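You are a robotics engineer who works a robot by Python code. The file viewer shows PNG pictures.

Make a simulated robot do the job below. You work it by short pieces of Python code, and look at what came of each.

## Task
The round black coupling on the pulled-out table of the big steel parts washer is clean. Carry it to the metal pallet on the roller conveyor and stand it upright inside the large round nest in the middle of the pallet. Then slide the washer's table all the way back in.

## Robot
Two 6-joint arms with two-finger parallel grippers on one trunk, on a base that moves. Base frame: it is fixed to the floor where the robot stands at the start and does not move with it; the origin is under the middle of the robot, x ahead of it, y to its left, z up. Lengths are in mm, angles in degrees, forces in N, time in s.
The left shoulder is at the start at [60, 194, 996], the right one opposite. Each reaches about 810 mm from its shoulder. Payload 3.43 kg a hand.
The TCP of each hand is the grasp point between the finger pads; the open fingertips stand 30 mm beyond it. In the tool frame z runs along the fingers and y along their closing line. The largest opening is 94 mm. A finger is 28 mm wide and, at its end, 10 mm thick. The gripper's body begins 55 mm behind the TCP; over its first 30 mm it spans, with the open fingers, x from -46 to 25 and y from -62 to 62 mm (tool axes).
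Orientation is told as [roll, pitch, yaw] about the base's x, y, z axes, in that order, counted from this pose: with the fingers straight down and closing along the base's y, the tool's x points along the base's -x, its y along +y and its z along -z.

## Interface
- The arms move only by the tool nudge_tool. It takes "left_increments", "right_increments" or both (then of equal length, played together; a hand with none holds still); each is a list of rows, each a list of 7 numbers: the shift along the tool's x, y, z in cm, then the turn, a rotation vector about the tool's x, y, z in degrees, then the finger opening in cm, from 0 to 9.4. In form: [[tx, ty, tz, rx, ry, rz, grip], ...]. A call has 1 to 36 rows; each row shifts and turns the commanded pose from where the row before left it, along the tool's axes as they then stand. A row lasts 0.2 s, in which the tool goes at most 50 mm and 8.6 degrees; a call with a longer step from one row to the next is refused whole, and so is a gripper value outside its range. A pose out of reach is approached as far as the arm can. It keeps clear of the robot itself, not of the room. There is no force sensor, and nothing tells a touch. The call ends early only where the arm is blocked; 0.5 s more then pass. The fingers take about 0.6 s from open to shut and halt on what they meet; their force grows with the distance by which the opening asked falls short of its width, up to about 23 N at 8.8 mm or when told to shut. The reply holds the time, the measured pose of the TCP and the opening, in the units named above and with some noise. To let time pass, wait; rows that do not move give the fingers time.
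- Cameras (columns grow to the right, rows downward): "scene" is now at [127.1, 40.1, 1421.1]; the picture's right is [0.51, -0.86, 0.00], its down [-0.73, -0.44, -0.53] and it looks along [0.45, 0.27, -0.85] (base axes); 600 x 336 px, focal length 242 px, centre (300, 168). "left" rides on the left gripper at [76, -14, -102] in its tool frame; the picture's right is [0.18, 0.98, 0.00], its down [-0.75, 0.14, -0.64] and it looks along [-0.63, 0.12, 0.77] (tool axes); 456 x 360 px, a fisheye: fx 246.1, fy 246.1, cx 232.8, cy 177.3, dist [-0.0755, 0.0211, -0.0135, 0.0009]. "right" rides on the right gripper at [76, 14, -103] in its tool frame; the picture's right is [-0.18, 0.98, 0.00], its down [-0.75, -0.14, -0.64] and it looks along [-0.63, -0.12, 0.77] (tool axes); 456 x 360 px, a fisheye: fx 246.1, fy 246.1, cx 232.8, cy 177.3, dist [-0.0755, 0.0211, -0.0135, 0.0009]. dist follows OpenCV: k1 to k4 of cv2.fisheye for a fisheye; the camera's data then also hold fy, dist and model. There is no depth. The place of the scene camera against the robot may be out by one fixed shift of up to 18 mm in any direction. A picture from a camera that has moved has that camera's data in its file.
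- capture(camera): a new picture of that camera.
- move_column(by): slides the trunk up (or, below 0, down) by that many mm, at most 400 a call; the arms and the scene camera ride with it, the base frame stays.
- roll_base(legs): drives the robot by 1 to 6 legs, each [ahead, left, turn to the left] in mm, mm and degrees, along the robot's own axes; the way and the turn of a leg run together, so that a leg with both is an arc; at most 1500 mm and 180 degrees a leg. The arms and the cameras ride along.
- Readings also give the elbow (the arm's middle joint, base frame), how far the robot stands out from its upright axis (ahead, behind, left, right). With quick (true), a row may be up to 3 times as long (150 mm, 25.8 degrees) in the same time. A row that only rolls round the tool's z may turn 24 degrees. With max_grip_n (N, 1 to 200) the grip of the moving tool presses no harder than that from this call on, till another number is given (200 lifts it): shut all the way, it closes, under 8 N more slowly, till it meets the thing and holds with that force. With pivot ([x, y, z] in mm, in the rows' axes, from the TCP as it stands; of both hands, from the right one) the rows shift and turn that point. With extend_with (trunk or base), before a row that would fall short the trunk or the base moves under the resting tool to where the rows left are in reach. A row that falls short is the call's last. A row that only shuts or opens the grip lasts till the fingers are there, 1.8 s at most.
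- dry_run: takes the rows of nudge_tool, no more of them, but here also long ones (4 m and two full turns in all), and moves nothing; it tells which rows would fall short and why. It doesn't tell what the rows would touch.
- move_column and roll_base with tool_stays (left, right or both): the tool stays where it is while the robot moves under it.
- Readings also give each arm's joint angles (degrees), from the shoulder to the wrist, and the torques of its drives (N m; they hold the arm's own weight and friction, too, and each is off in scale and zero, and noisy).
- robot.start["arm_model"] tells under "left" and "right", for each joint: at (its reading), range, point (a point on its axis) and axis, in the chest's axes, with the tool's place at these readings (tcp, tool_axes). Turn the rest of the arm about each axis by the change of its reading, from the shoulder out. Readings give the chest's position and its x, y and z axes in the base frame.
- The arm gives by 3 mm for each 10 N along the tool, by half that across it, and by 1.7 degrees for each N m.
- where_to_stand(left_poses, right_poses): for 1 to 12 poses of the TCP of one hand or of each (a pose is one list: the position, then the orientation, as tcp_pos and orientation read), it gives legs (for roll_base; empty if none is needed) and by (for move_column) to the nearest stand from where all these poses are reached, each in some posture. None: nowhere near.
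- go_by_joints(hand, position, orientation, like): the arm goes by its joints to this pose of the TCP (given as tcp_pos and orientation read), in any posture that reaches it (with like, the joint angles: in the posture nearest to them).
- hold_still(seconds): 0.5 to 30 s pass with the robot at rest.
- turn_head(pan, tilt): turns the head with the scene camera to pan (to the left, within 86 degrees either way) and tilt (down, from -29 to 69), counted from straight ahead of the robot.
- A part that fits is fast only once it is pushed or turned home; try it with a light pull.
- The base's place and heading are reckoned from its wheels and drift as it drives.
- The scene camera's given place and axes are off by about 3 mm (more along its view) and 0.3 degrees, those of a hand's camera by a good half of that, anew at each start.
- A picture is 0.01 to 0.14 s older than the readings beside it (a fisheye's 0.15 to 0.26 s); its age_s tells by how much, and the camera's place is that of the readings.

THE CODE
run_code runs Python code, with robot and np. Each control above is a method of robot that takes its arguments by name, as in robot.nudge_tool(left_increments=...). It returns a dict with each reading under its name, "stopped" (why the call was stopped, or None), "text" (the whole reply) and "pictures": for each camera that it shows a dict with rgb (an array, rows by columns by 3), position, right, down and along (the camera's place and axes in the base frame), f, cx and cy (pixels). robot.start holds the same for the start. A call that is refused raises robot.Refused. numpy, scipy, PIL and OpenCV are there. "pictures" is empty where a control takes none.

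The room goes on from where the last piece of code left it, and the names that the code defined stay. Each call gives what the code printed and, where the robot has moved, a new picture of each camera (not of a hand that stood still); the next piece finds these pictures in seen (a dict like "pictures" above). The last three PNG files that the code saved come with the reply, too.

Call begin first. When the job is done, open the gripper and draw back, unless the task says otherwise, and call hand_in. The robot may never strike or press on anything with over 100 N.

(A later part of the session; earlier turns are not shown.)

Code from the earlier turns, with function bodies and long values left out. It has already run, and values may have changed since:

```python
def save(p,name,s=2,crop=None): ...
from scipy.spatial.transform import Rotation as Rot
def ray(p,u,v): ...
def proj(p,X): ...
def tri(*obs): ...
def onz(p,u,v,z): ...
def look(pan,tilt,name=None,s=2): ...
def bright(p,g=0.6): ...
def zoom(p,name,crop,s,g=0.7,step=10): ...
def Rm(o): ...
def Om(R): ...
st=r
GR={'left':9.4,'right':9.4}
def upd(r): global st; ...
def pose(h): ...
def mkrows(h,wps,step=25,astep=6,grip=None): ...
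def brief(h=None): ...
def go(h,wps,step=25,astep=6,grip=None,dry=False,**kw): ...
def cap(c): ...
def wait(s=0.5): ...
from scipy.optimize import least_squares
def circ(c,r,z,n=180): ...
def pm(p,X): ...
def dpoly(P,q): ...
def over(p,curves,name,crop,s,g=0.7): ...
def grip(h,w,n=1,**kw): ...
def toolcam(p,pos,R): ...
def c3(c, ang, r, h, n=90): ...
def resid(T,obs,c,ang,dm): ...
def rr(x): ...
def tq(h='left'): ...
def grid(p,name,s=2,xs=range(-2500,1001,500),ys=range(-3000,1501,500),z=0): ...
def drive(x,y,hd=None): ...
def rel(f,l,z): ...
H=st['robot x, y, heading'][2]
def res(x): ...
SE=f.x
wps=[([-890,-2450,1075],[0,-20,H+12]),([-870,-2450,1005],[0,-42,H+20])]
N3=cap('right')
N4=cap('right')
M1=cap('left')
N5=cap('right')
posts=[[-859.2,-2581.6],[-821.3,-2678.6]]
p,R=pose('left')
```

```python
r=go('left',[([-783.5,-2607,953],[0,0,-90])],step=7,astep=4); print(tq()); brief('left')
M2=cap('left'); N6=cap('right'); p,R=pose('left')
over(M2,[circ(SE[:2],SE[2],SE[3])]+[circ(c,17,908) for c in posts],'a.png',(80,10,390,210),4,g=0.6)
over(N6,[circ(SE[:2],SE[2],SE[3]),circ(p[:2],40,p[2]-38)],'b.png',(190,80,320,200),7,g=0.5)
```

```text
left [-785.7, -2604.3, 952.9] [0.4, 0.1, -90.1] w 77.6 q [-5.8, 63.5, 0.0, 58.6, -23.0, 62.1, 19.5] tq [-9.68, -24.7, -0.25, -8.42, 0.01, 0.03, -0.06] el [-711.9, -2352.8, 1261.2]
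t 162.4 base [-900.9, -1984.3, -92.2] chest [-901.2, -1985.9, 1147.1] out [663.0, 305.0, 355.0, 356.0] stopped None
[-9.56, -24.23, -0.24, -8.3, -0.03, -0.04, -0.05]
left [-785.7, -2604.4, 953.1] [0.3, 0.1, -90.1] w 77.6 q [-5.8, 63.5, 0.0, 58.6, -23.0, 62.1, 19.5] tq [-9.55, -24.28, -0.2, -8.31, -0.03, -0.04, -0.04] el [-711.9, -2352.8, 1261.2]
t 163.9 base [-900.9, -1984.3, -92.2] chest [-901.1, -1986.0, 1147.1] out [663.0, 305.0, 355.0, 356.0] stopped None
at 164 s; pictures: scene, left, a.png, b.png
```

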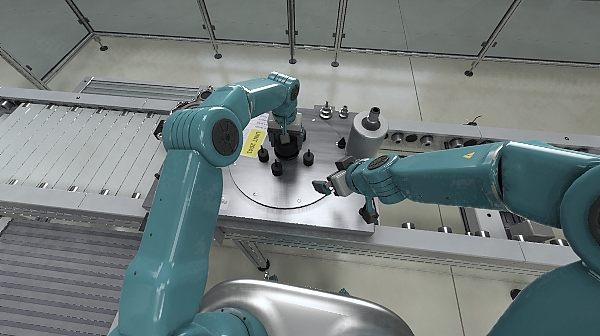

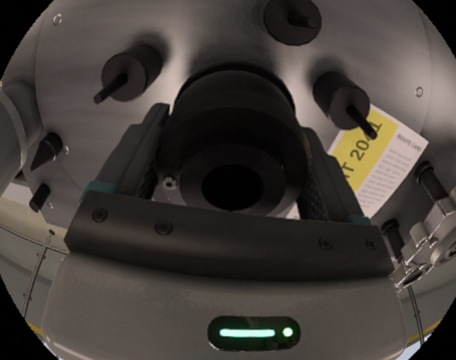

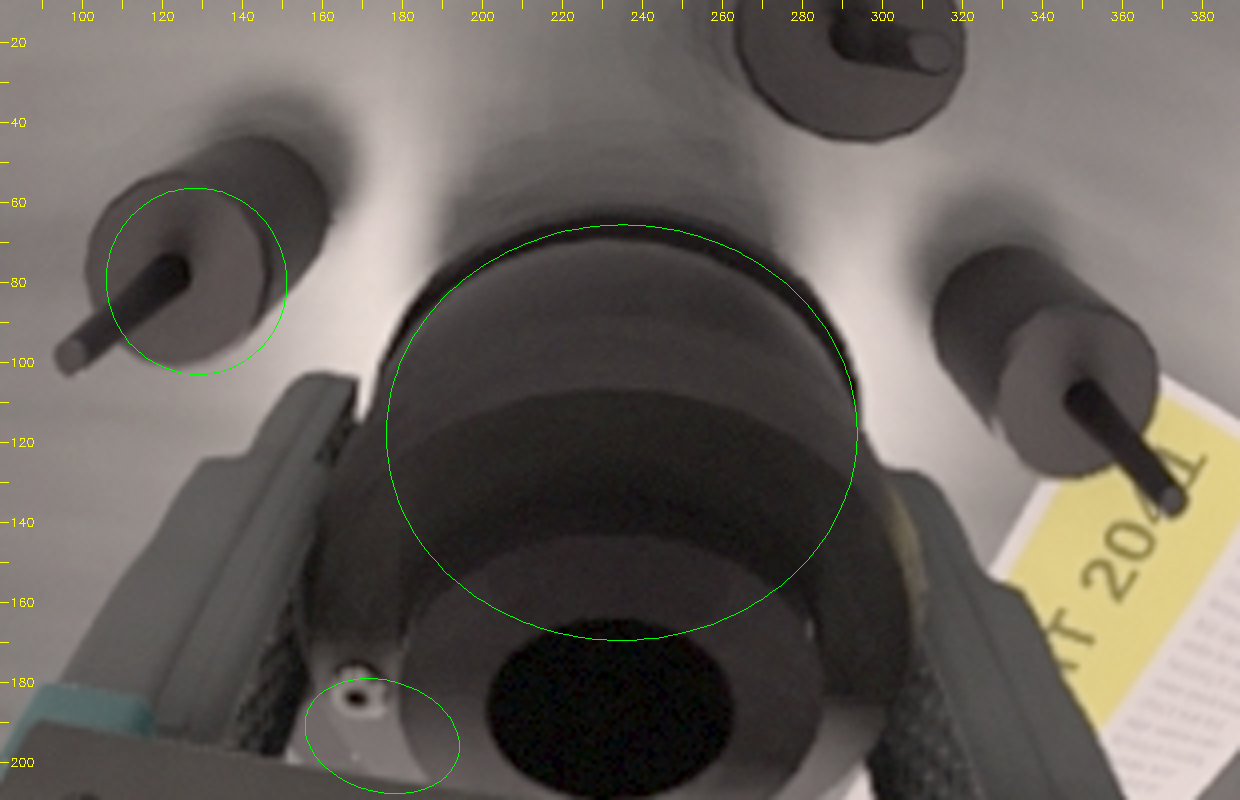

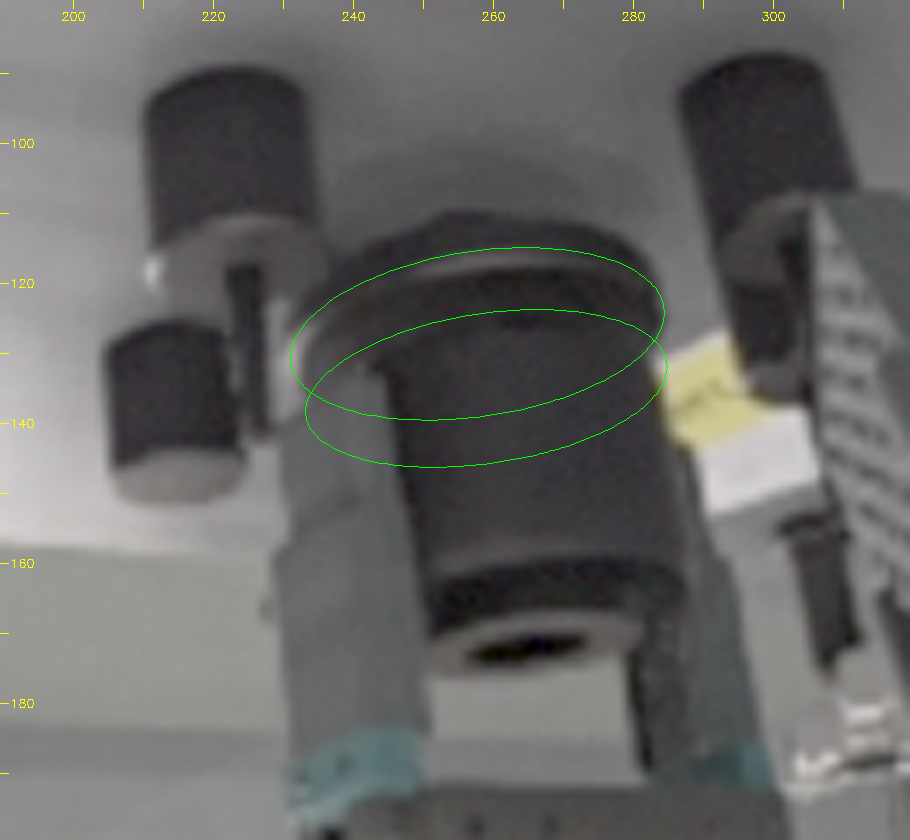

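```python
upd(robot.nudge_tool(left_increments=[[-0.05,0.07,0.25,0,0,0,0]]*2+[[0,0,0.2,0,0,0,0]]*2)); t=tq(); print(st['left_tcp_pos'],t)
for i in range(7):
    upd(robot.nudge_tool(left_increments=[[0,0,0.1,0,0,0,0]]*2)); t=tq(); print(st['left_tcp_pos'],st['left_orientation'],t)
    if t[1]>-19: break
M3=cap('left'); N7=cap('right'); p,R=pose('left')
zoom(M3,'a.png',(80,10,390,210),4,g=0.6)
zoom(N7,'b.png',(190,80,320,200),7,g=0.5)
```

```text
[-783.0, -2604.8, 944.6] [-9.52, -24.23, -0.28, -8.2, -0.03, -0.06, -0.04]
[-782.6, -2604.8, 942.1] [0.3, 0.1, -90.1] [-9.5, -24.35, -0.28, -8.26, -0.03, -0.03, -0.06]
[-781.9, -2606.7, 939.8] [0.3, 0.1, -90.1] [-9.55, -24.38, -0.28, -8.25, -0.02, -0.03, -0.06]
[-783.5, -2605.5, 939.1] [0.3, 0.1, -90.1] [-9.41, -23.85, -0.25, -7.92, -0.07, -0.05, -0.04]
[-783.8, -2605.6, 939.6] [-0.1, 0.3, -90.1] [-7.88, -20.86, -0.23, -6.31, -0.25, -0.09, -0.08]
[-784.0, -2605.6, 939.6] [-0.1, 0.2, -90.1] [-6.98, -17.99, -0.26, -4.58, -0.15, -0.22, -0.03]
at 178 s; pictures: scene, left, a.png, b.png
```

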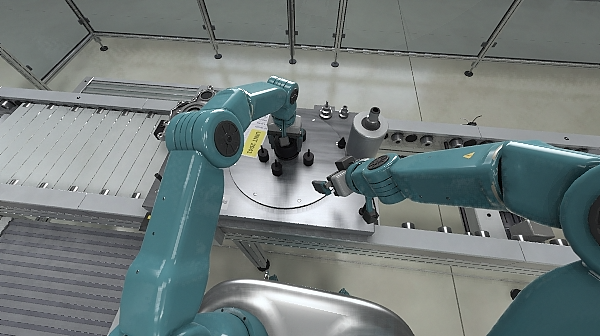

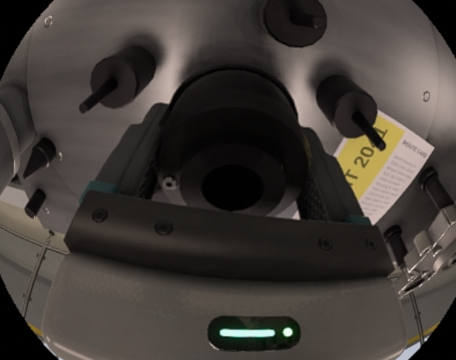

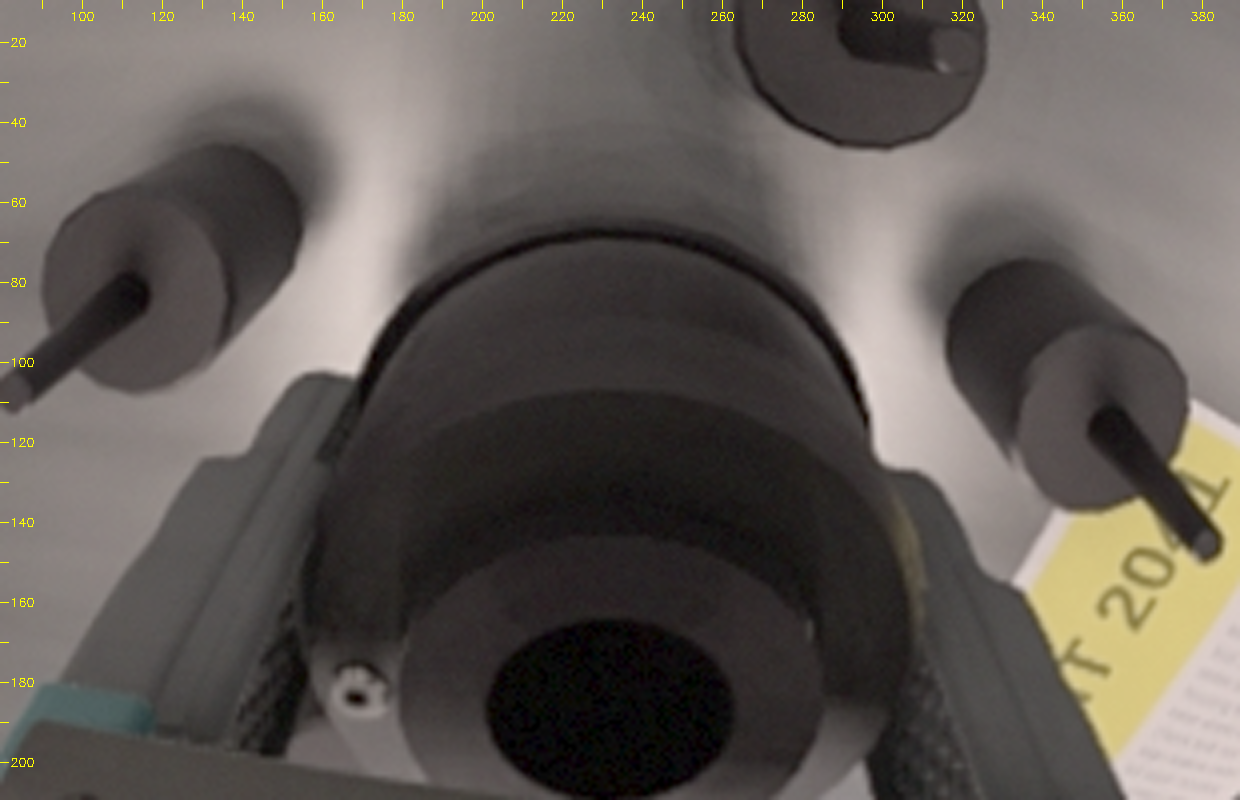

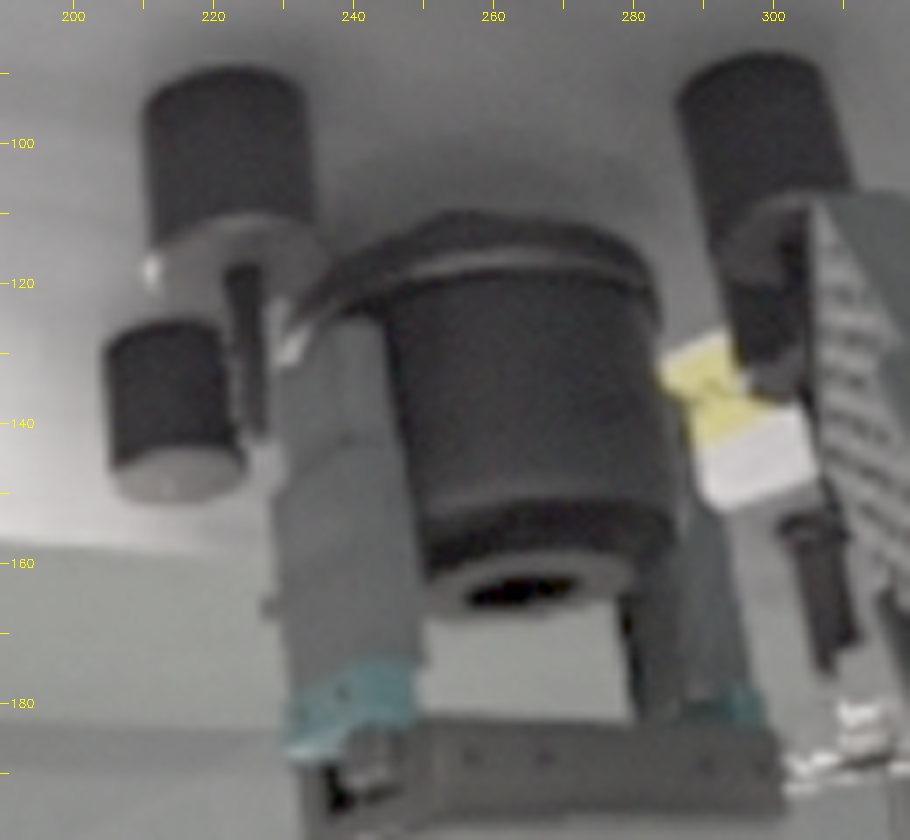

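```python
upd(robot.nudge_tool(left_increments=[[0,0,0,0,0,0,w] for w in (7.2,7.6,8.0,8.4,8.8,9.3,9.3)])); GR['left']=9.3; print(tq(),st['left_tcp_pos'],st['left_gripper_width'])
p,R=pose('left')
r=go('left',[(p+[0,0,60],None)],step=6); r=go('left',[(p+[0,0,110],None)],step=12); wait(1)
M4=cap('left'); N8=cap('right')
zoom(M4,'a.png',(110,10,360,210),4,g=0.6)
zoom(N8,'b.png',(190,80,320,200),7,g=0.5)
```

```text
[-6.46, -16.42, -0.24, -4.32, -0.02, -0.05, -0.06] [-782.0, -2607.0, 933.9] 92.5
left [-782.4, -2606.7, 993.9] [0.0, 0.1, -90.2] w 92.5 q [-6.9, 60.4, 0.0, 56.5, -21.6, 67.2, 18.1] tq [-6.54, -16.18, -0.3, -4.3, 0.01, -0.02, -0.02] el [-710.5, -2341.8, 1278.4]
t 184.3 base [-900.9, -1984.3, -92.2] chest [-901.3, -1984.5, 1147.4] out [663.0, 305.0, 355.0, 356.0] stopped None
left [-784.5, -2607.1, 1044.5] [0.0, 0.1, -90.1] w 92.5 q [-8.7, 57.7, 0.0, 52.5, -20.6, 74.1, 17.2] tq [-5.88, -15.47, -0.29, -4.89, -0.06, 0.01, -0.1] el [-715.0, -2338.1, 1294.3]
t 185.8 base [-900.9, -1984.3, -92.2] chest [-901.3, -1984.5, 1147.3] out [664.0, 305.0, 355.0, 356.0] stopped None
at 187 s; pictures: scene, left, a.png, b.png
```

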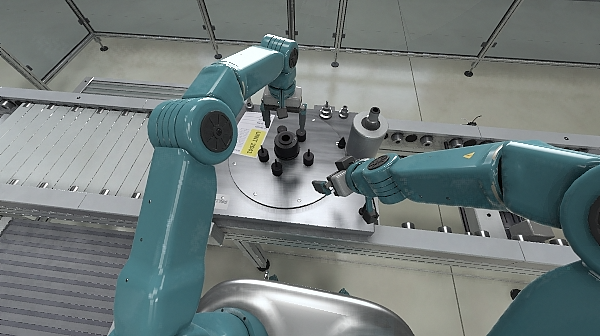

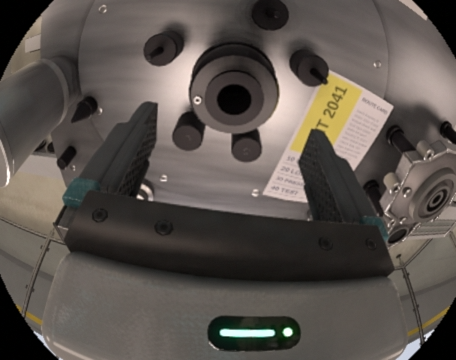

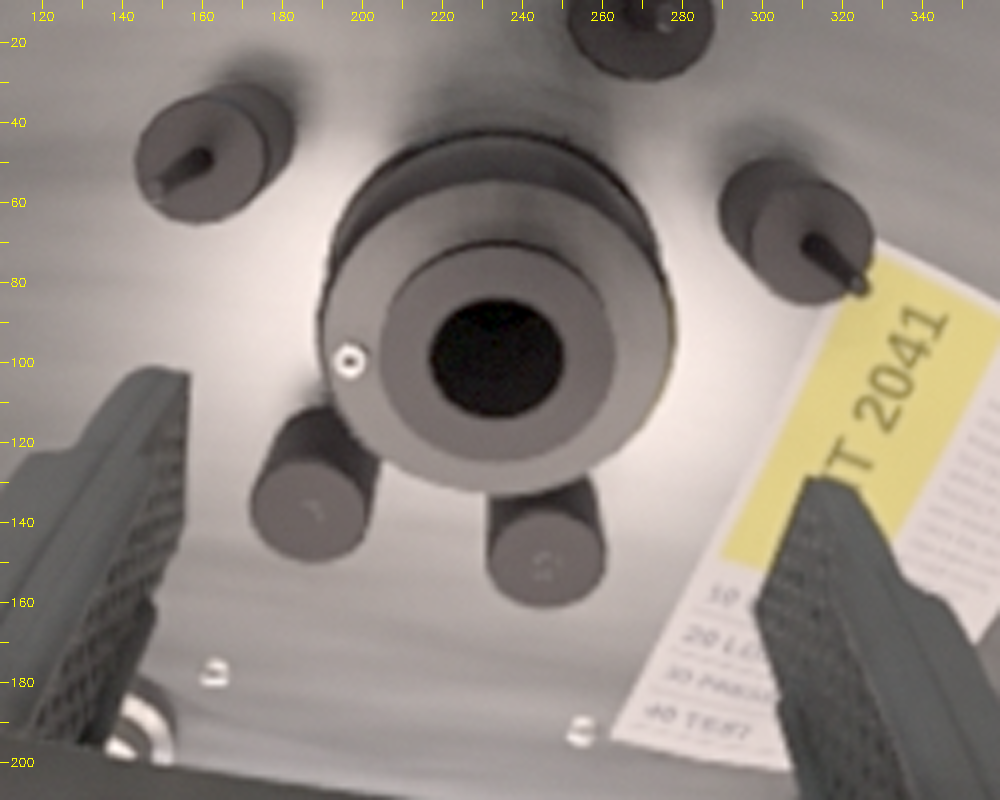

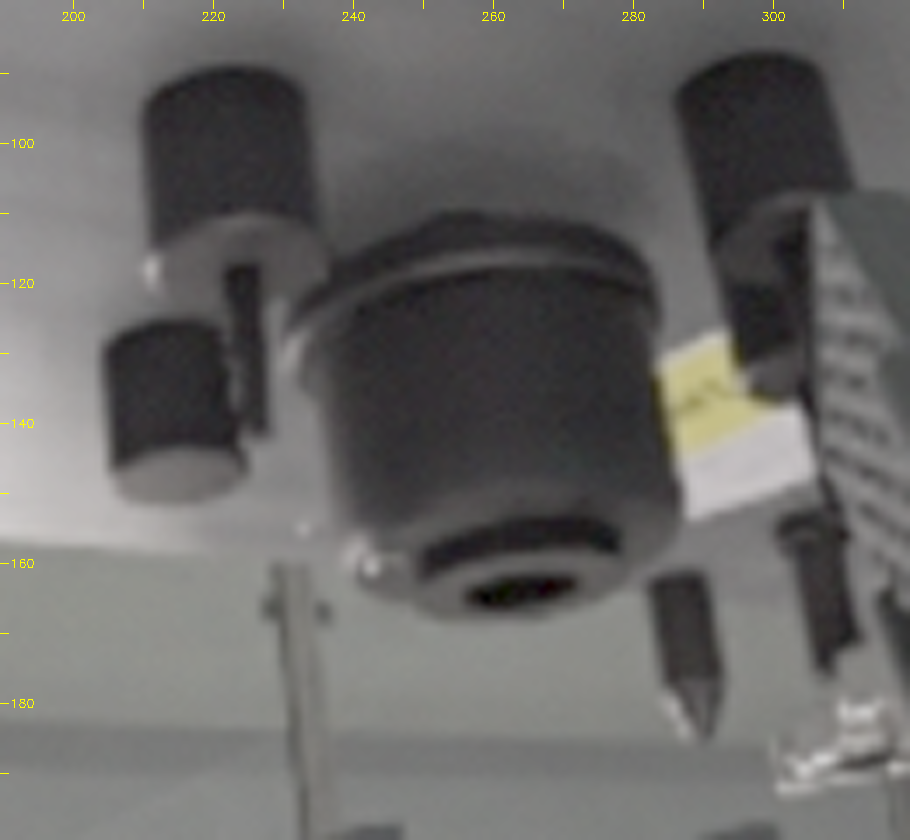

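```python
H=st['robot x, y, heading'][2]
r=go('left',[([-760,-2520,1090],[0,0,H]),(rel(390,220,1090),[0,0,H])],grip=9.4)
wps=[([-920,-2440,1075],[0,-35,H+20]),([-930,-2420,1110],[0,-10,H+5]),(rel(400,-120,1110),[0,0,H])]
go('right',wps,dry=True)
```

```text
left [-695.3, -2379.6, 1090.9] [-0.1, -0.2, -92.1] w 92.5 q [-4.5, 10.4, 0.0, 120.7, -25.2, 53.2, 20.6] tq [-2.67, -7.1, -0.28, -4.24, 0.06, 0.04, -0.1] el [-614.4, -2147.1, 1436.7]
t 189.7 base [-901.0, -1984.4, -92.2] chest [-900.5, -1985.6, 1147.8] out [521.0, 305.0, 356.0, 356.0] stopped None
every row is in reach
at 190 s; pictures: scene, left
```

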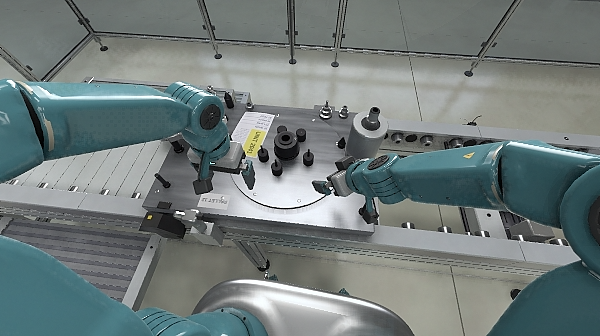

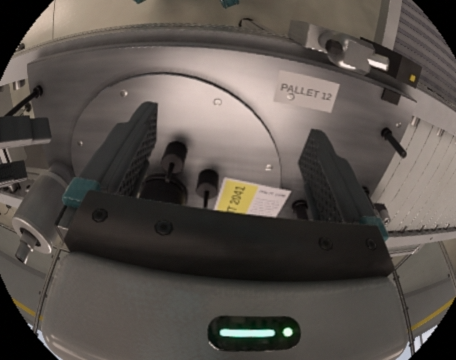

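```python
r=go('right',wps,step=15,astep=4); wait()
g7=cap('scene'); zoom(g7,'a.png',(200,90,400,220),5,g=0.8)
r=upd(robot.roll_base(legs=[[-700,0,0]])); brief()
```

```text
right [-1034.3, -2379.7, 1111.5] [-0.1, 0.1, -91.9] w 94.0 q [-20.9, 17.6, 0.0, 113.9, -22.2, 58.1, 34.1] tq [-4.48, -6.46, -0.2, -4.8, -0.06, 0.01, 0.0] el [-1160.7, -2158.3, 1438.4]
t 195.4 base [-900.9, -1984.3, -92.2] chest [-900.1, -1985.1, 1147.9] out [453.0, 305.0, 357.0, 356.0] stopped None
left [-668.3, -1685.9, 1091.5] [0.4, 0.0, -92.5] w 92.5 q [-4.8, 10.5, 0.0, 120.6, -25.5, 53.4, 21.0] tq [-3.05, -7.31, -0.29, -4.22, -0.02, 0.03, -0.05] el [-583.6, -1453.8, 1436.6]
right [-1007.8, -1682.3, 1110.8] [-0.2, 0.0, -92.4] w 94.0 q [-21.0, 17.5, 0.0, 114.1, -22.4, 58.0, 34.4] tq [-4.14, -6.48, 0.16, -4.69, -0.07, 0.16, -0.07] el [-1128.2, -1454.0, 1440.5]
t 205.4 base [-870.5, -1286.8, -92.8] chest [-871.5, -1288.6, 1147.8] out [452.0, 297.0, 356.0, 354.0] stopped None
at 205 s; pictures: scene, right, left, a.png
```

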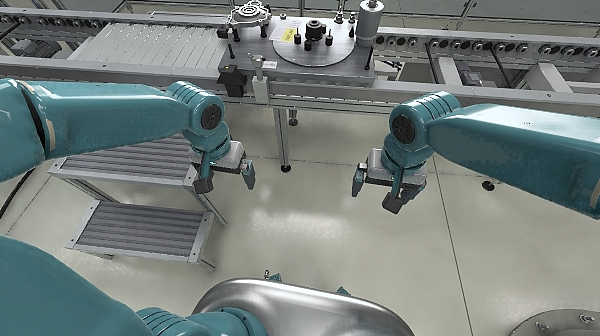

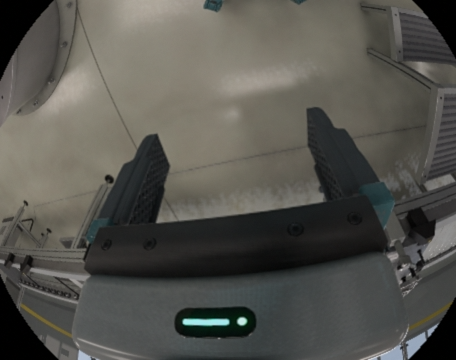

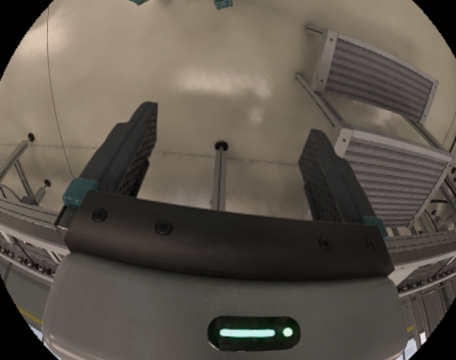

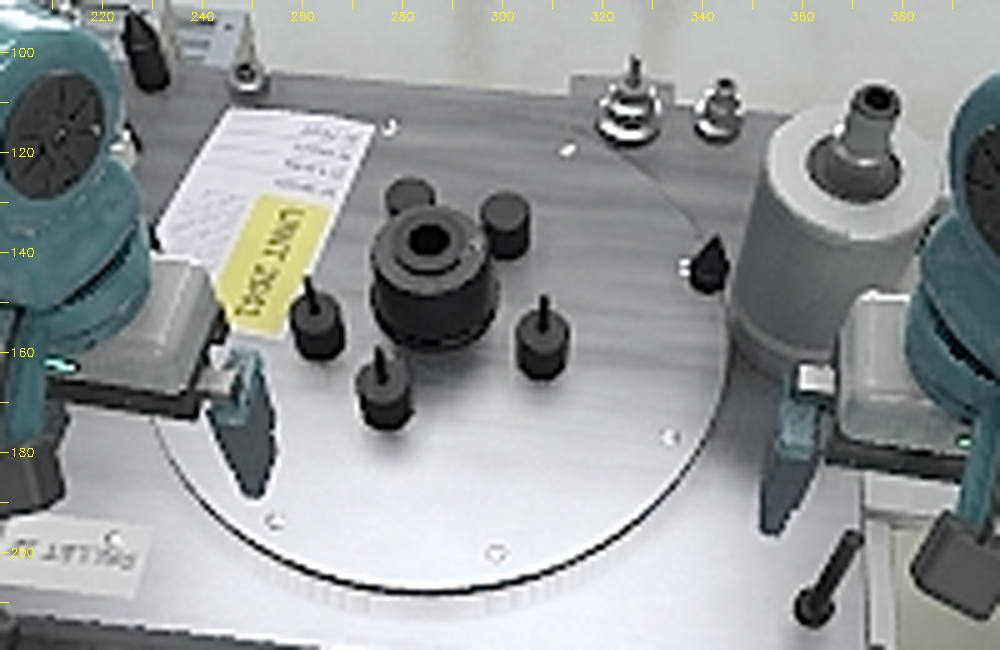

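```python
r=drive(-700,-700,2)
robot.turn_head(pan=15,tilt=40)
upd(robot.move_column(by=-150))
r=drive(-450,-120)
wait(); g8=look(5,42); grid(g8,'a.png',xs=range(-500,1001,250),ys=range(-1000,1001,250)); zoom(g8,'b.png',(200,90,400,260),5,g=0.6)
```

```text
left [-336.0, -455.3, 1090.2] [0.3, -0.1, 4.2] w 92.5 q [-4.7, 10.5, 0.0, 120.6, -25.5, 53.4, 21.0] tq [-3.08, -7.46, -0.24, -3.9, -0.09, -0.09, -0.01] el [-574.6, -399.5, 1437.0]
right [-300.4, -792.3, 1112.5] [-0.2, 0.1, 4.2] w 94.0 q [-21.0, 17.5, 0.0, 114.1, -22.4, 58.0, 34.4] tq [-4.04, -6.38, -0.5, -4.54, -0.12, -0.05, 0.02] el [-506.2, -944.0, 1438.0]
t 224.1 base [-702.5, -703.6, 3.9] chest [-705.1, -702.0, 1147.9] out [450.0, 318.0, 356.0, 355.0] stopped None
left [-69.7, 85.6, 942.3] [0.2, 0.0, 3.0] w 92.5 q [-4.7, 10.6, 0.0, 120.7, -25.6, 53.3, 21.1] tq [-3.03, -7.56, -0.27, -3.93, -0.03, -0.11, -0.07] el [-306.3, 142.8, 1291.0]
right [-40.0, -251.3, 962.8] [-0.4, 0.0, 3.1] w 94.0 q [-21.0, 17.6, 0.0, 114.1, -22.5, 57.9, 34.4] tq [-4.17, -6.17, -0.35, -4.54, -0.17, 0.01, 0.09] el [-248.5, -395.6, 1289.8]
t 234.9 base [-442.8, -153.1, 3.1] chest [-444.6, -153.6, 998.1] out [451.0, 311.0, 357.0, 355.0] stopped None
at 237 s; pictures: scene, right, left, a.png, b.png
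```

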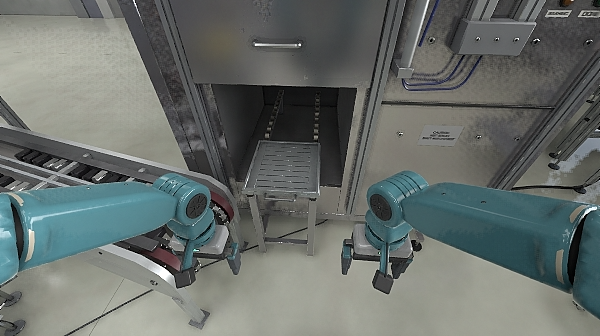

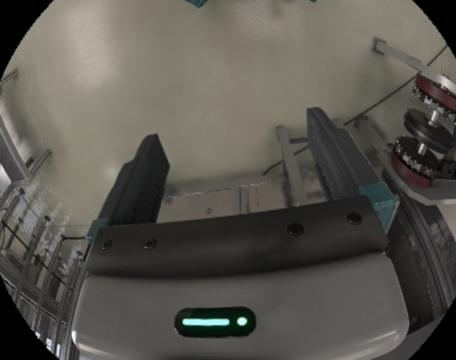

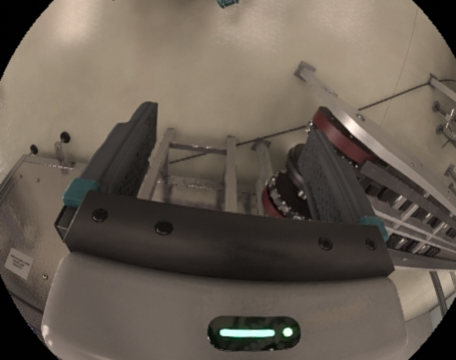

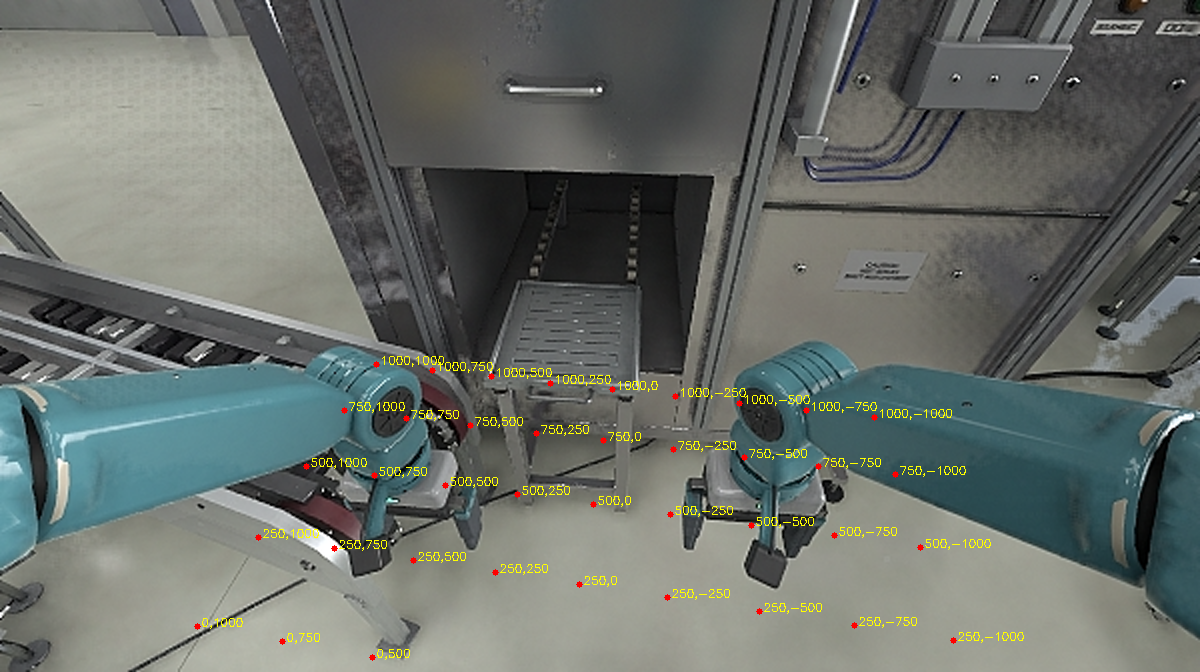

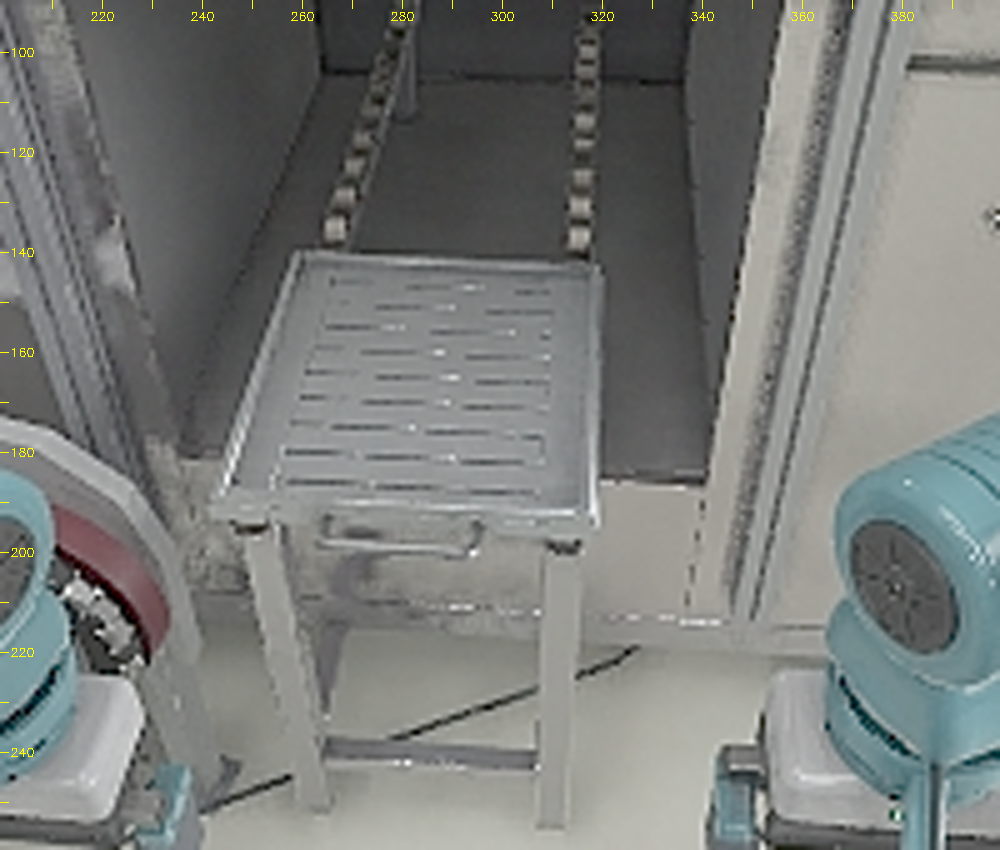

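```python
def onx(p,u,v,x):
    o,d=ray(p,u,v);return o+d*(x-o[0])/d[0]
for n,(u,v) in dict(hL=(265,198),hR=(294,200),cFL=(243.5,188),cFR=(319,192.5),cBL=(259,140.5),cBR=(319.5,143)).items(): print(n,onz(g8,u,v,632))
print('legs',onz(g8,263,252,0),onz(g8,310,255,0),'convleg',onz(g8,198,321,0),onz(g8,243,246,0))
print('rail',onz(g8,266.5,135,600),onz(g8,281,91.5,600),onz(g8,315.3,137,600),onz(g8,318,93,600))
for x_ in (660,700):
    s=onx(g8,340,186,x_); print('sill',s,onx(g8,234,181,x_),'back',onz(g8,336.5,106,s[2]),onz(g8,264,104,s[2]),'top',onx(g8,356,88.5,x_))
zoom(g8,'a.png',(200,70,380,150),6,g=0.45)
```

```text
hL [390.7 115.4 632. ]
hR [397.2 -13.8 632. ]
cFL [436.1 228.8 632. ]
cFR [ 456.8 -119.1  632. ]
cBL [811.5 257.1 632. ]
cBR [835.9 -90.9 632. ]
legs [468.2 211.    0. ] [490.  -91.9   0. ] convleg [ 39.2 450.7  -0. ] [491.4 352.3  -0. ]
rail [917.7 242.1 600. ] [1539.   275.7  600. ] [938.3 -58.7 600. ] [1553.   -22.9  600. ]
sill [ 660.  -226.7  480.1] [660.  391.5 432.8] back [1587.2 -181.1  480.1] [1537.2  428.6  480.1] top [ 660.  -228.5 1039.8]
sill [ 700.  -230.5  439.3] [700.  413.8 390. ] back [1666.3 -183.   439.3] [1614.2  452.4  439.3] top [ 700.  -232.4 1022.6]
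at 237 s; pictures: a.png
```

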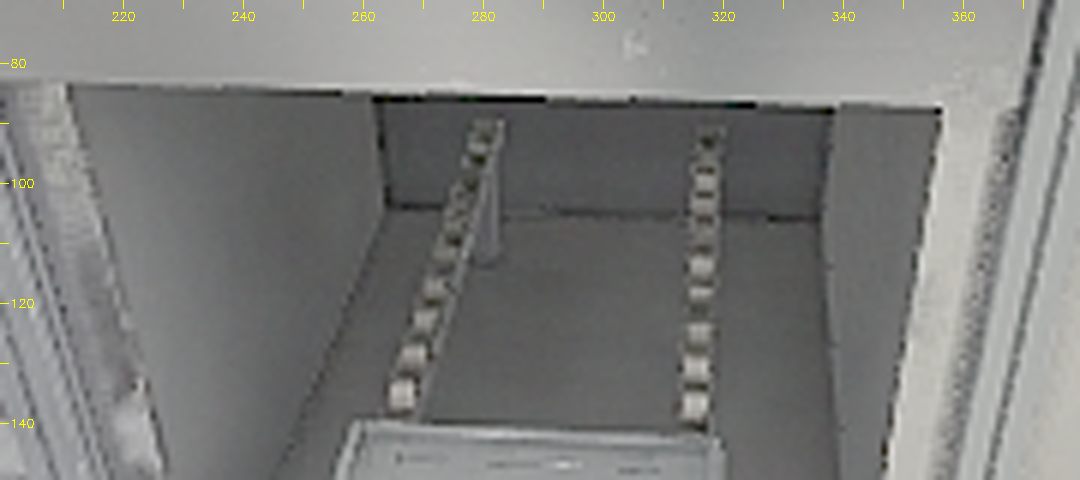

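```python
H=st['robot x, y, heading'][2]
go('right',[(rel(330,-220,980),[0,0,H])])
upd(robot.move_column(by=-130)); brief()
def Rgrip(hd,dn,roll): return Rm([0,-(90-dn),hd])@Rot.from_euler('z',roll,degrees=True).as_matrix()
for roll in (90,-90):
    o=Om(Rgrip(H,30,roll)); print(roll,o,Rgrip(H,30,roll)[:,0])
    go('left',[(rel(520,195,700),o)],step=40,astep=8,dry=True)
```

```text
right [-103.6, -356.0, 978.3] [0.1, -0.1, 3.3] w 94.0 q [-8.4, -1.9, 0.0, 127.8, -23.3, 59.0, 21.1] tq [-2.96, -3.55, -0.23, -4.88, -0.17, 0.15, 0.05] el [-344.9, -447.0, 1301.6]
t 238.0 base [-442.9, -153.3, 3.1] chest [-445.9, -152.7, 998.1] out [437.0, 311.0, 357.0, 365.0] stopped None
left [-70.8, 86.9, 812.3] [0.3, 0.1, 3.0] w 92.5 q [-4.8, 10.6, 0.0, 120.6, -25.5, 53.4, 21.1] tq [-2.64, -7.08, -0.24, -3.74, -0.07, -0.13, -0.01] el [-309.5, 148.8, 1156.5]
right [-103.3, -356.0, 849.5] [0.0, -0.1, 3.3] w 94.0 q [-8.4, -1.8, 0.0, 127.7, -23.3, 59.2, 21.2] tq [-2.35, -3.47, -0.16, -4.21, -0.15, -0.05, 0.09] el [-346.4, -449.5, 1169.5]
t 240.2 base [-442.9, -153.4, 3.1] chest [-444.4, -154.2, 867.2] out [437.0, 311.0, 357.0, 365.0] stopped None
90 [ 60.   -0.  -86.9] [-0.1  1.  -0. ]
left hand would fall short: row 14 (row 14: joint 4 at its end (1 is at the shoulder); short by 13.0 mm and 8.0 degrees; another posture of the arm reaches the last pose; with extend_with the robot looks for a place from which the rows are in reach)
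-90 [-60.   -0.   93.1] [ 0.1 -1.  -0. ]
left hand would fall short: row 8, 9, 10, 11, 12, 13, 14 (row 8: the arm can't take that pose from this posture; short by 13.0 mm and 7.0 degrees; another posture of the arm reaches the last pose; with extend_with the robot looks for a place from which the rows are in reach)
at 240 s; pictures: scene, right, left
```

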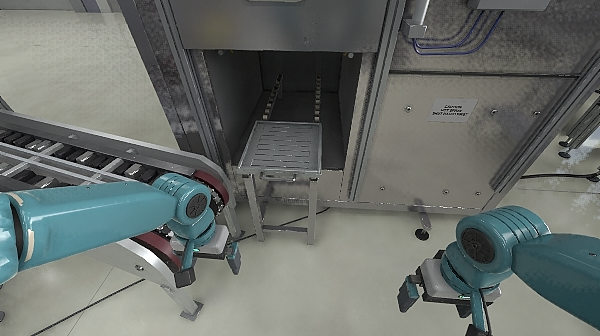

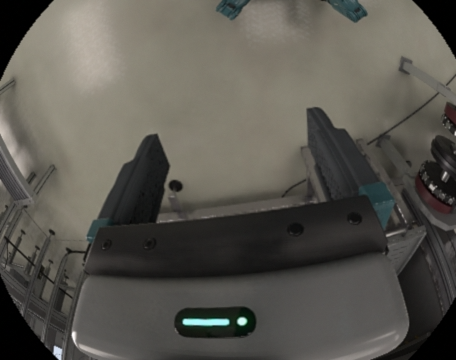

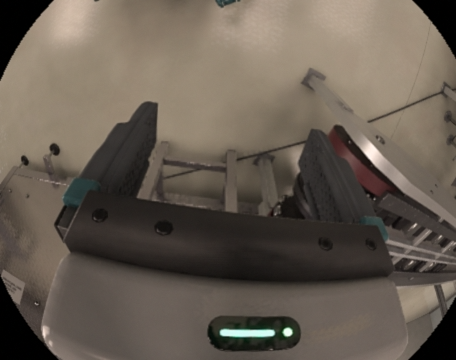

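```python
AM=robot.start['arm_model']['left']
def fk(q,full=False):
    R=np.eye(3);t=np.zeros(3);pts=[]
    for i in range(7):
        pt=np.array(AM['point'][i]); pts.append(R@pt+t)
        if i==2: continue
        Ri=Rot.from_rotvec(np.array(AM['axis'][i])*np.radians(q[i]-AM['at'][i])).as_matrix()
        t=t+R@(pt-Ri@pt); R=R@Ri
    out=(R@np.array(AM['tcp'])+t, R@np.array(AM['tool_axes']).T)
    return out+(pts,) if full else out
print(fk(st['left_joint angles']))
idx=[0,1,3,4,5,6]; rg=np.array(AM['range'])[idx]
def ik(p,R,q0):
    def f(x):
        q=np.zeros(7);q[idx]=x;P,Q=fk(q)
        return np.r_[P-p,200*Rot.from_matrix(R.T@Q).as_rotvec()]
    s=least_squares(f,np.clip(np.array(q0)[idx],rg[:,0]+.1,rg[:,1]-.1),bounds=(rg[:,0],rg[:,1]))
    q=np.zeros(7);q[idx]=s.x;return q,np.linalg.norm(s.fun)
for dn,roll,lat,q0 in [(30,90,195,[0,50,0,120,0,-50,-90]),(30,-90,195,[0,50,0,120,0,-50,90]),(30,90,120,[0,50,0,120,0,-50,-90])]:
    print(dn,roll,lat); q=q0
    for fx_ in (480,540,600,660,720,780,820):
        q,e=ik(np.array([fx_,lat,617-867]),Rgrip(0,dn,roll),q); print(fx_,q,round(e,1),'elbow',fk(q,True)[2][3])
```

```text
(array([386.7, 220.1, -56.8]), array([[-1., -0.,  0.],
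       [-0.,  1.,  0.],
       [-0.,  0., -1.]]))
30 90 195
480 [  11.9   57.3    0.   137.7   -0.7  -77.  -113. ] 0.0 elbow [340.9 298.9 113.6]
540 [   9.6   56.9    0.   126.     1.6  -64.9 -112.8] 0.0 elbow [342.1 288.7 119.4]
600 [   8.    58.8    0.   112.9    3.5  -53.7 -113.4] 0.0 elbow [347.8 278.8 113. ]
660 [   6.9   62.6    0.    98.     5.6  -42.6 -115. ] 0.0 elbow [356.9 267.7  96.2]
720 [   6.1   68.5    0.    80.2    8.9  -31.  -118. ] 0.0 elbow [367.6 253.8  67.9]
780 [   5.4   77.8    0.    56.4   17.9  -16.9 -127.3] 0.0 elbow [377.4 233.8  20.7]
820 [   5.2   89.     0.    31.    62.1   -5.7 -172. ] 4.2 elbow [377.9 211.1 -37.6]
30 -90 195
480 [ 11.9  57.3   0.  137.7  -0.6 -77.   67. ] 0.0 elbow [341.  298.9 113.6]
540 [  9.6  56.9   0.  126.    1.6 -64.9  67.2] 0.0 elbow [342.1 288.7 119.4]
600 [  8.   58.8   0.  112.9   3.5 -53.7  66.6] 0.0 elbow [347.9 278.8 112.9]
660 [  6.9  62.6   0.   98.    5.6 -42.7  65. ] 0.0 elbow [356.9 267.7  96.1]
720 [  6.1  68.5   0.   80.2   8.9 -31.   62. ] 0.0 elbow [367.6 253.8  67.9]
780 [  5.4  77.8   0.   56.4  17.9 -16.9  52.7] 0.0 elbow [377.4 233.7  20.7]
820 [  5.   91.4   0.   25.3 104.4  -5.6 -34.4] 0.0 elbow [376.4 205.7 -49.9]
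30 90 120
480 [  -4.5   62.9    0.   135.6   14.1  -79.9 -107.8] 0.0 elbow [358.7 211.1 115.2]
540 [  -3.6   61.8    0.   124.1   14.1  -67.7 -111.2] 0.0 elbow [356.8 217.5 118.8]
600 [  -3.    63.2    0.   111.1   15.1  -56.5 -114.5] 0.0 elbow [359.7 217.9 111.2]
660 [  -2.6   66.6    0.    96.2   17.2  -45.4 -118.5] 0.0 elbow [366.  213.6  93.6]
720 [  -2.3   72.2    0.    78.3   21.7  -33.8 -124.7] 0.0 elbow [373.9 204.5  64.3]
780 [  -2.    81.6    0.    53.8   35.6  -20.3 -140.4] 0.0 elbow [380.1 187.7  15. ]
820 [  -1.6   92.2    0.    30.    65.6  -11.6 -172. ] 8.2 elbow [377.  169.9 -41. ]
at 240 s; pictures: none, as the robot has not moved
```

```python
cz=st['chest position'][2]
q1,e=ik(np.array([520,195,720-cz]),Rgrip(0,30,-90),[0,50,0,120,0,-50,90]); print(q1,e)
q0=np.array(st['left_joint angles'])
for s in np.linspace(0,1,6):
    P,_=fk(q0+(q1-q0)*s); print(rel(P[0],P[1],P[2]+cz))
H=st['robot x, y, heading'][2]
r=upd(robot.go_by_joints(hand='left',position=[float(v) for v in rel(520,195,720)],orientation=[float(v) for v in Om(Rgrip(H,30,-90))],like=[float(v) for v in q1])); brief()
```

```text
[  3.2  36.7   0.  137.2   8.5 -56.   66.1] 2.3669006960323587e-12
[-68.7  87.3 810.4]
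[-27.2  44.6 774. ]
[ 10.8  18.7 750.3]
[ 42.4  15.2 735.1]
[ 62.5  34.  725. ]
[ 65.8  69.4 720. ]
left [64.8, 69.5, 720.9] [-59.9, 0.2, 93.0] w 92.5 q [3.7, 36.8, 0.0, 136.9, 8.0, -55.7, 66.4] tq [-4.52, -11.01, -0.31, -1.63, -0.29, -0.96, -0.09] el [-183.6, 148.9, 1085.5]
right [-103.7, -356.2, 849.2] [0.0, -0.2, 3.1] w 94.0 q [-8.4, -1.8, 0.0, 127.8, -23.4, 59.1, 21.2] tq [-3.09, -3.66, -0.22, -4.71, -0.12, 0.05, 0.0] el [-346.4, -449.5, 1169.5]
t 243.1 base [-442.9, -153.4, 3.1] chest [-444.8, -154.3, 867.2] out [575.0, 311.0, 357.0, 365.0] stopped None
at 243 s; pictures: scene, left
```

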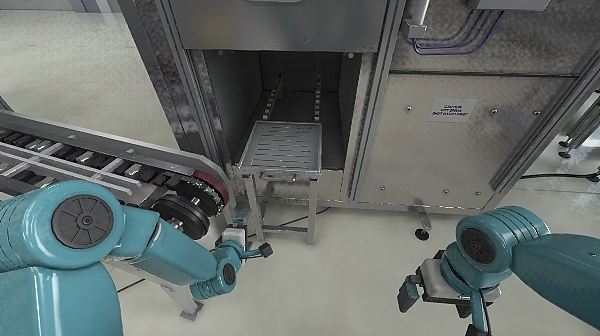

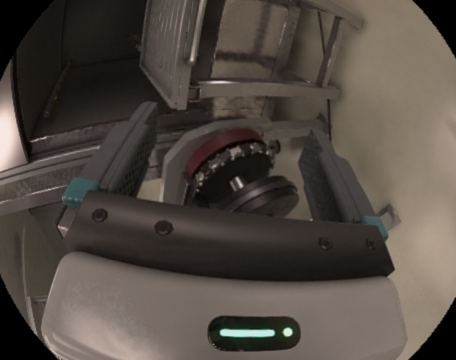

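```python
r=drive(-225,-180)
robot.turn_head(pan=15,tilt=45); wait()
K1=cap('left'); g9=cap('scene')
og=Om(Rgrip(3.3,30,-90))
p,_=pose('left')
r=go('left',[([p[0]+15,100,655],og)],step=12); wait()
K2=cap('left')
zoom(K1,'a.png',(100,0,340,180),5,g=0.7); zoom(K2,'b.png',(100,0,340,180),5,g=0.7)
```

```text
left [277.5, 40.4, 719.9] [-59.9, 0.3, 92.9] w 92.5 q [3.5, 36.9, 0.0, 136.8, 8.2, -55.5, 66.3] tq [-4.17, -10.69, -0.29, -1.79, -0.37, -1.02, -0.04] el [30.1, 115.9, 1083.2]
right [109.2, -383.5, 848.2] [0.1, -0.1, 3.0] w 94.0 q [-8.4, -1.7, 0.0, 127.7, -23.2, 59.2, 21.1] tq [-2.93, -3.7, -0.26, -4.58, -0.07, 0.16, 0.02] el [-133.1, -477.7, 1169.4]
t 246.3 base [-229.8, -180.3, 2.9] chest [-231.7, -181.7, 868.6] out [577.0, 309.0, 355.0, 365.0] stopped None
left [290.9, 101.3, 656.7] [-59.9, 0.2, 93.4] w 92.5 q [17.5, 46.3, 0.0, 128.2, -6.3, -56.6, 68.0] tq [-4.55, -11.97, -0.23, -1.0, -0.26, -1.13, -0.06] el [51.2, 165.7, 1026.7]
t 250.0 base [-230.1, -180.2, 2.9] chest [-233.7, -183.4, 867.5] out [593.0, 309.0, 401.0, 365.0] stopped None
at 251 s; pictures: scene, right, left, a.png, b.png
```

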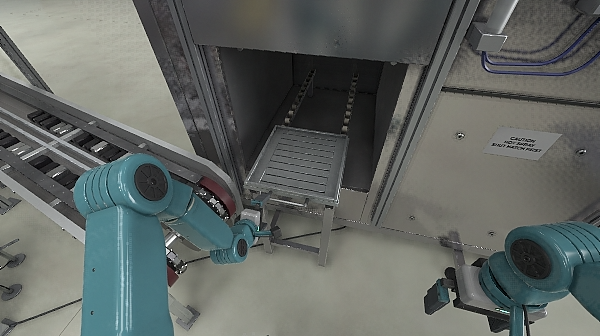

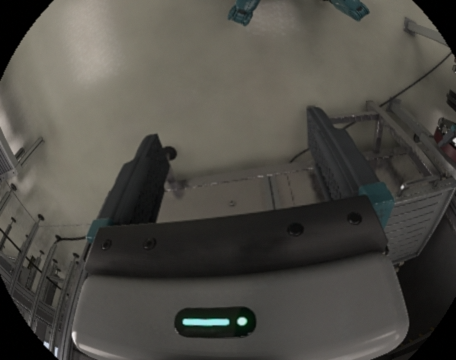

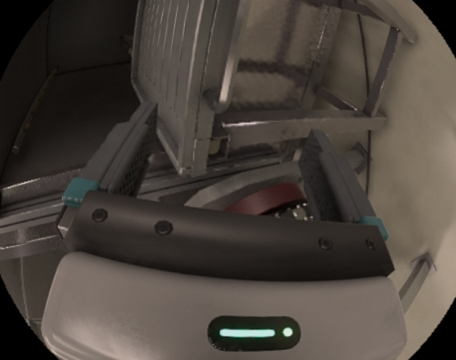

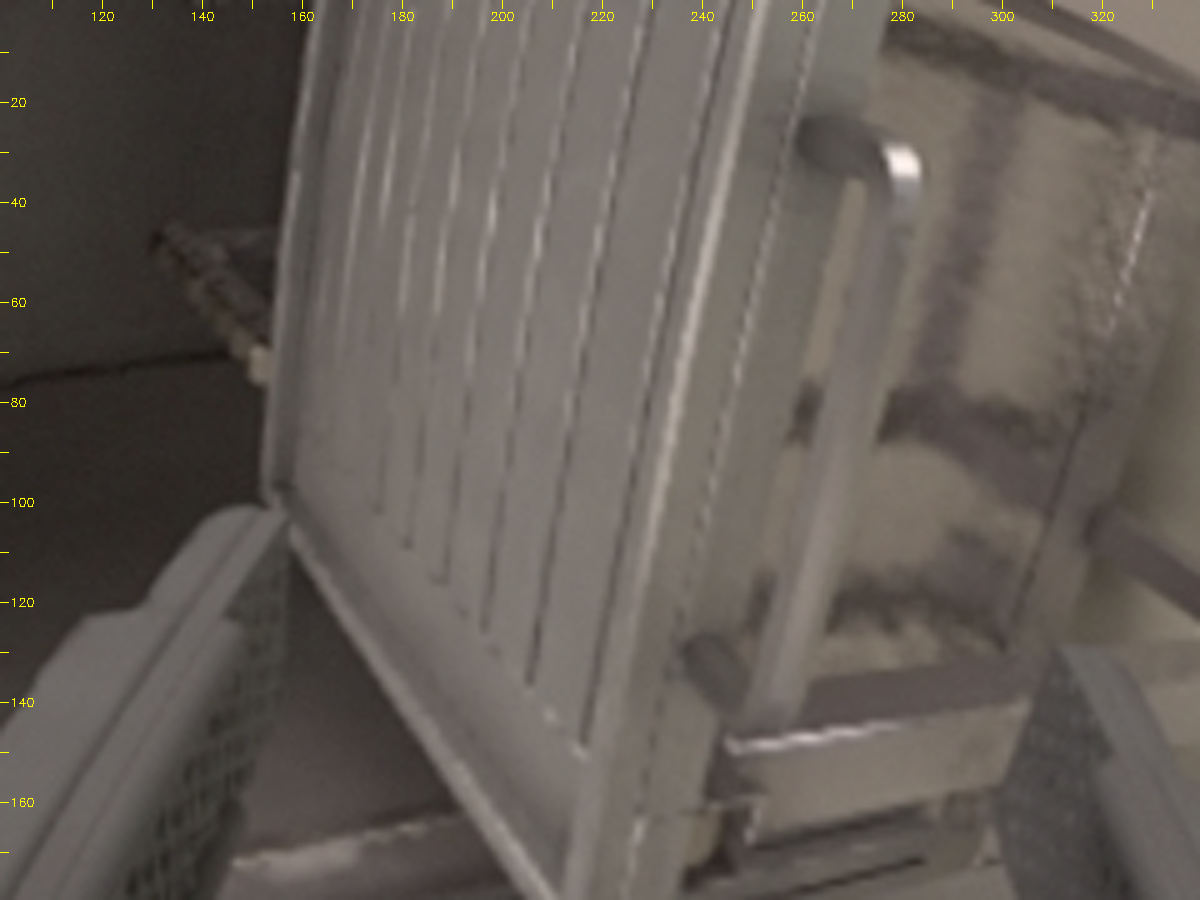

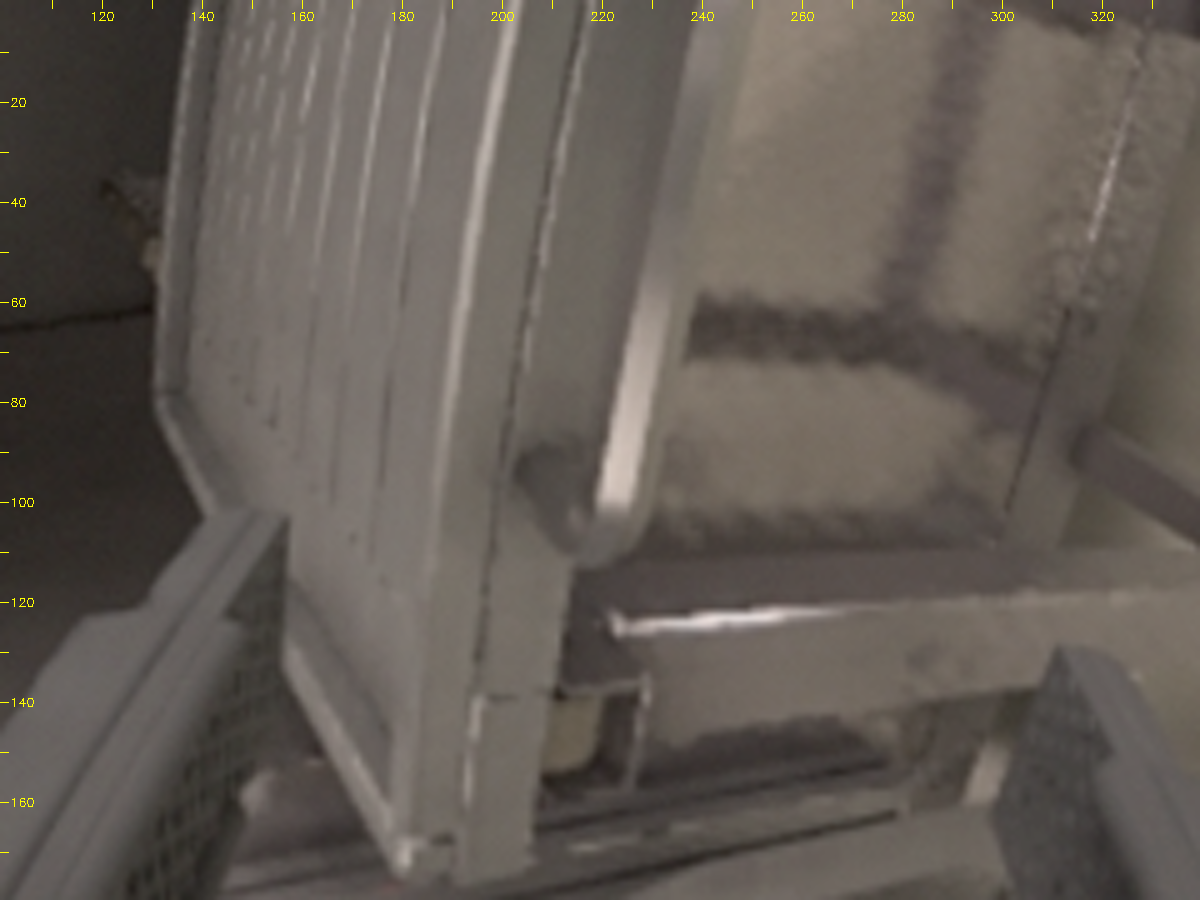

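```python
print('base L',tri((K1,240.5,131),(K2,208,94)))
def plane(p,a,b):
    o,d1=ray(p,*a);_,d2=ray(p,*b);n=np.cross(d1,d2);return o,n/np.linalg.norm(n)
o2,n2=plane(K2,(243,5),(224,98))
B=[]
for uv in [(279,36),(272,65),(264,102),(255.5,138)]:
    o,d=ray(K1,*uv); t=((o2-o)@n2)/(d@n2); B.append(o+t*d); print(B[-1])
print('corner top',tri((K1,213,182),(K2,180,171)),'back',tri((K1,154,98),(K2,133,79)))
print('scene: ',[onz(g9,u,v,632) for u,v in [(247,184.5),(335,200),(276,126),(349,136)]])
zoom(g9,'a.png',(230,100,380,230),7,g=0.7)
```

```text
base L (array([413.4, 121.3, 612.2]), [0.9, 0.9])
[407.5 -11.6 601.4]
[404.6  24.8 601.7]
[394.3  69.  606.2]
[386.4 114.9 609.1]
corner top (array([439.7, 242.6, 619.1]), [3.4, 3.4]) back (array([782.6, 245.4, 628.3]), [1.9, 1.9])
scene:  [array([421.2, 219.5, 632. ]), array([ 450.4, -108. ,  632. ]), array([801.5, 255.4, 632. ]), array([830.7, -92.9, 632. ])]
at 251 s; pictures: a.png
```

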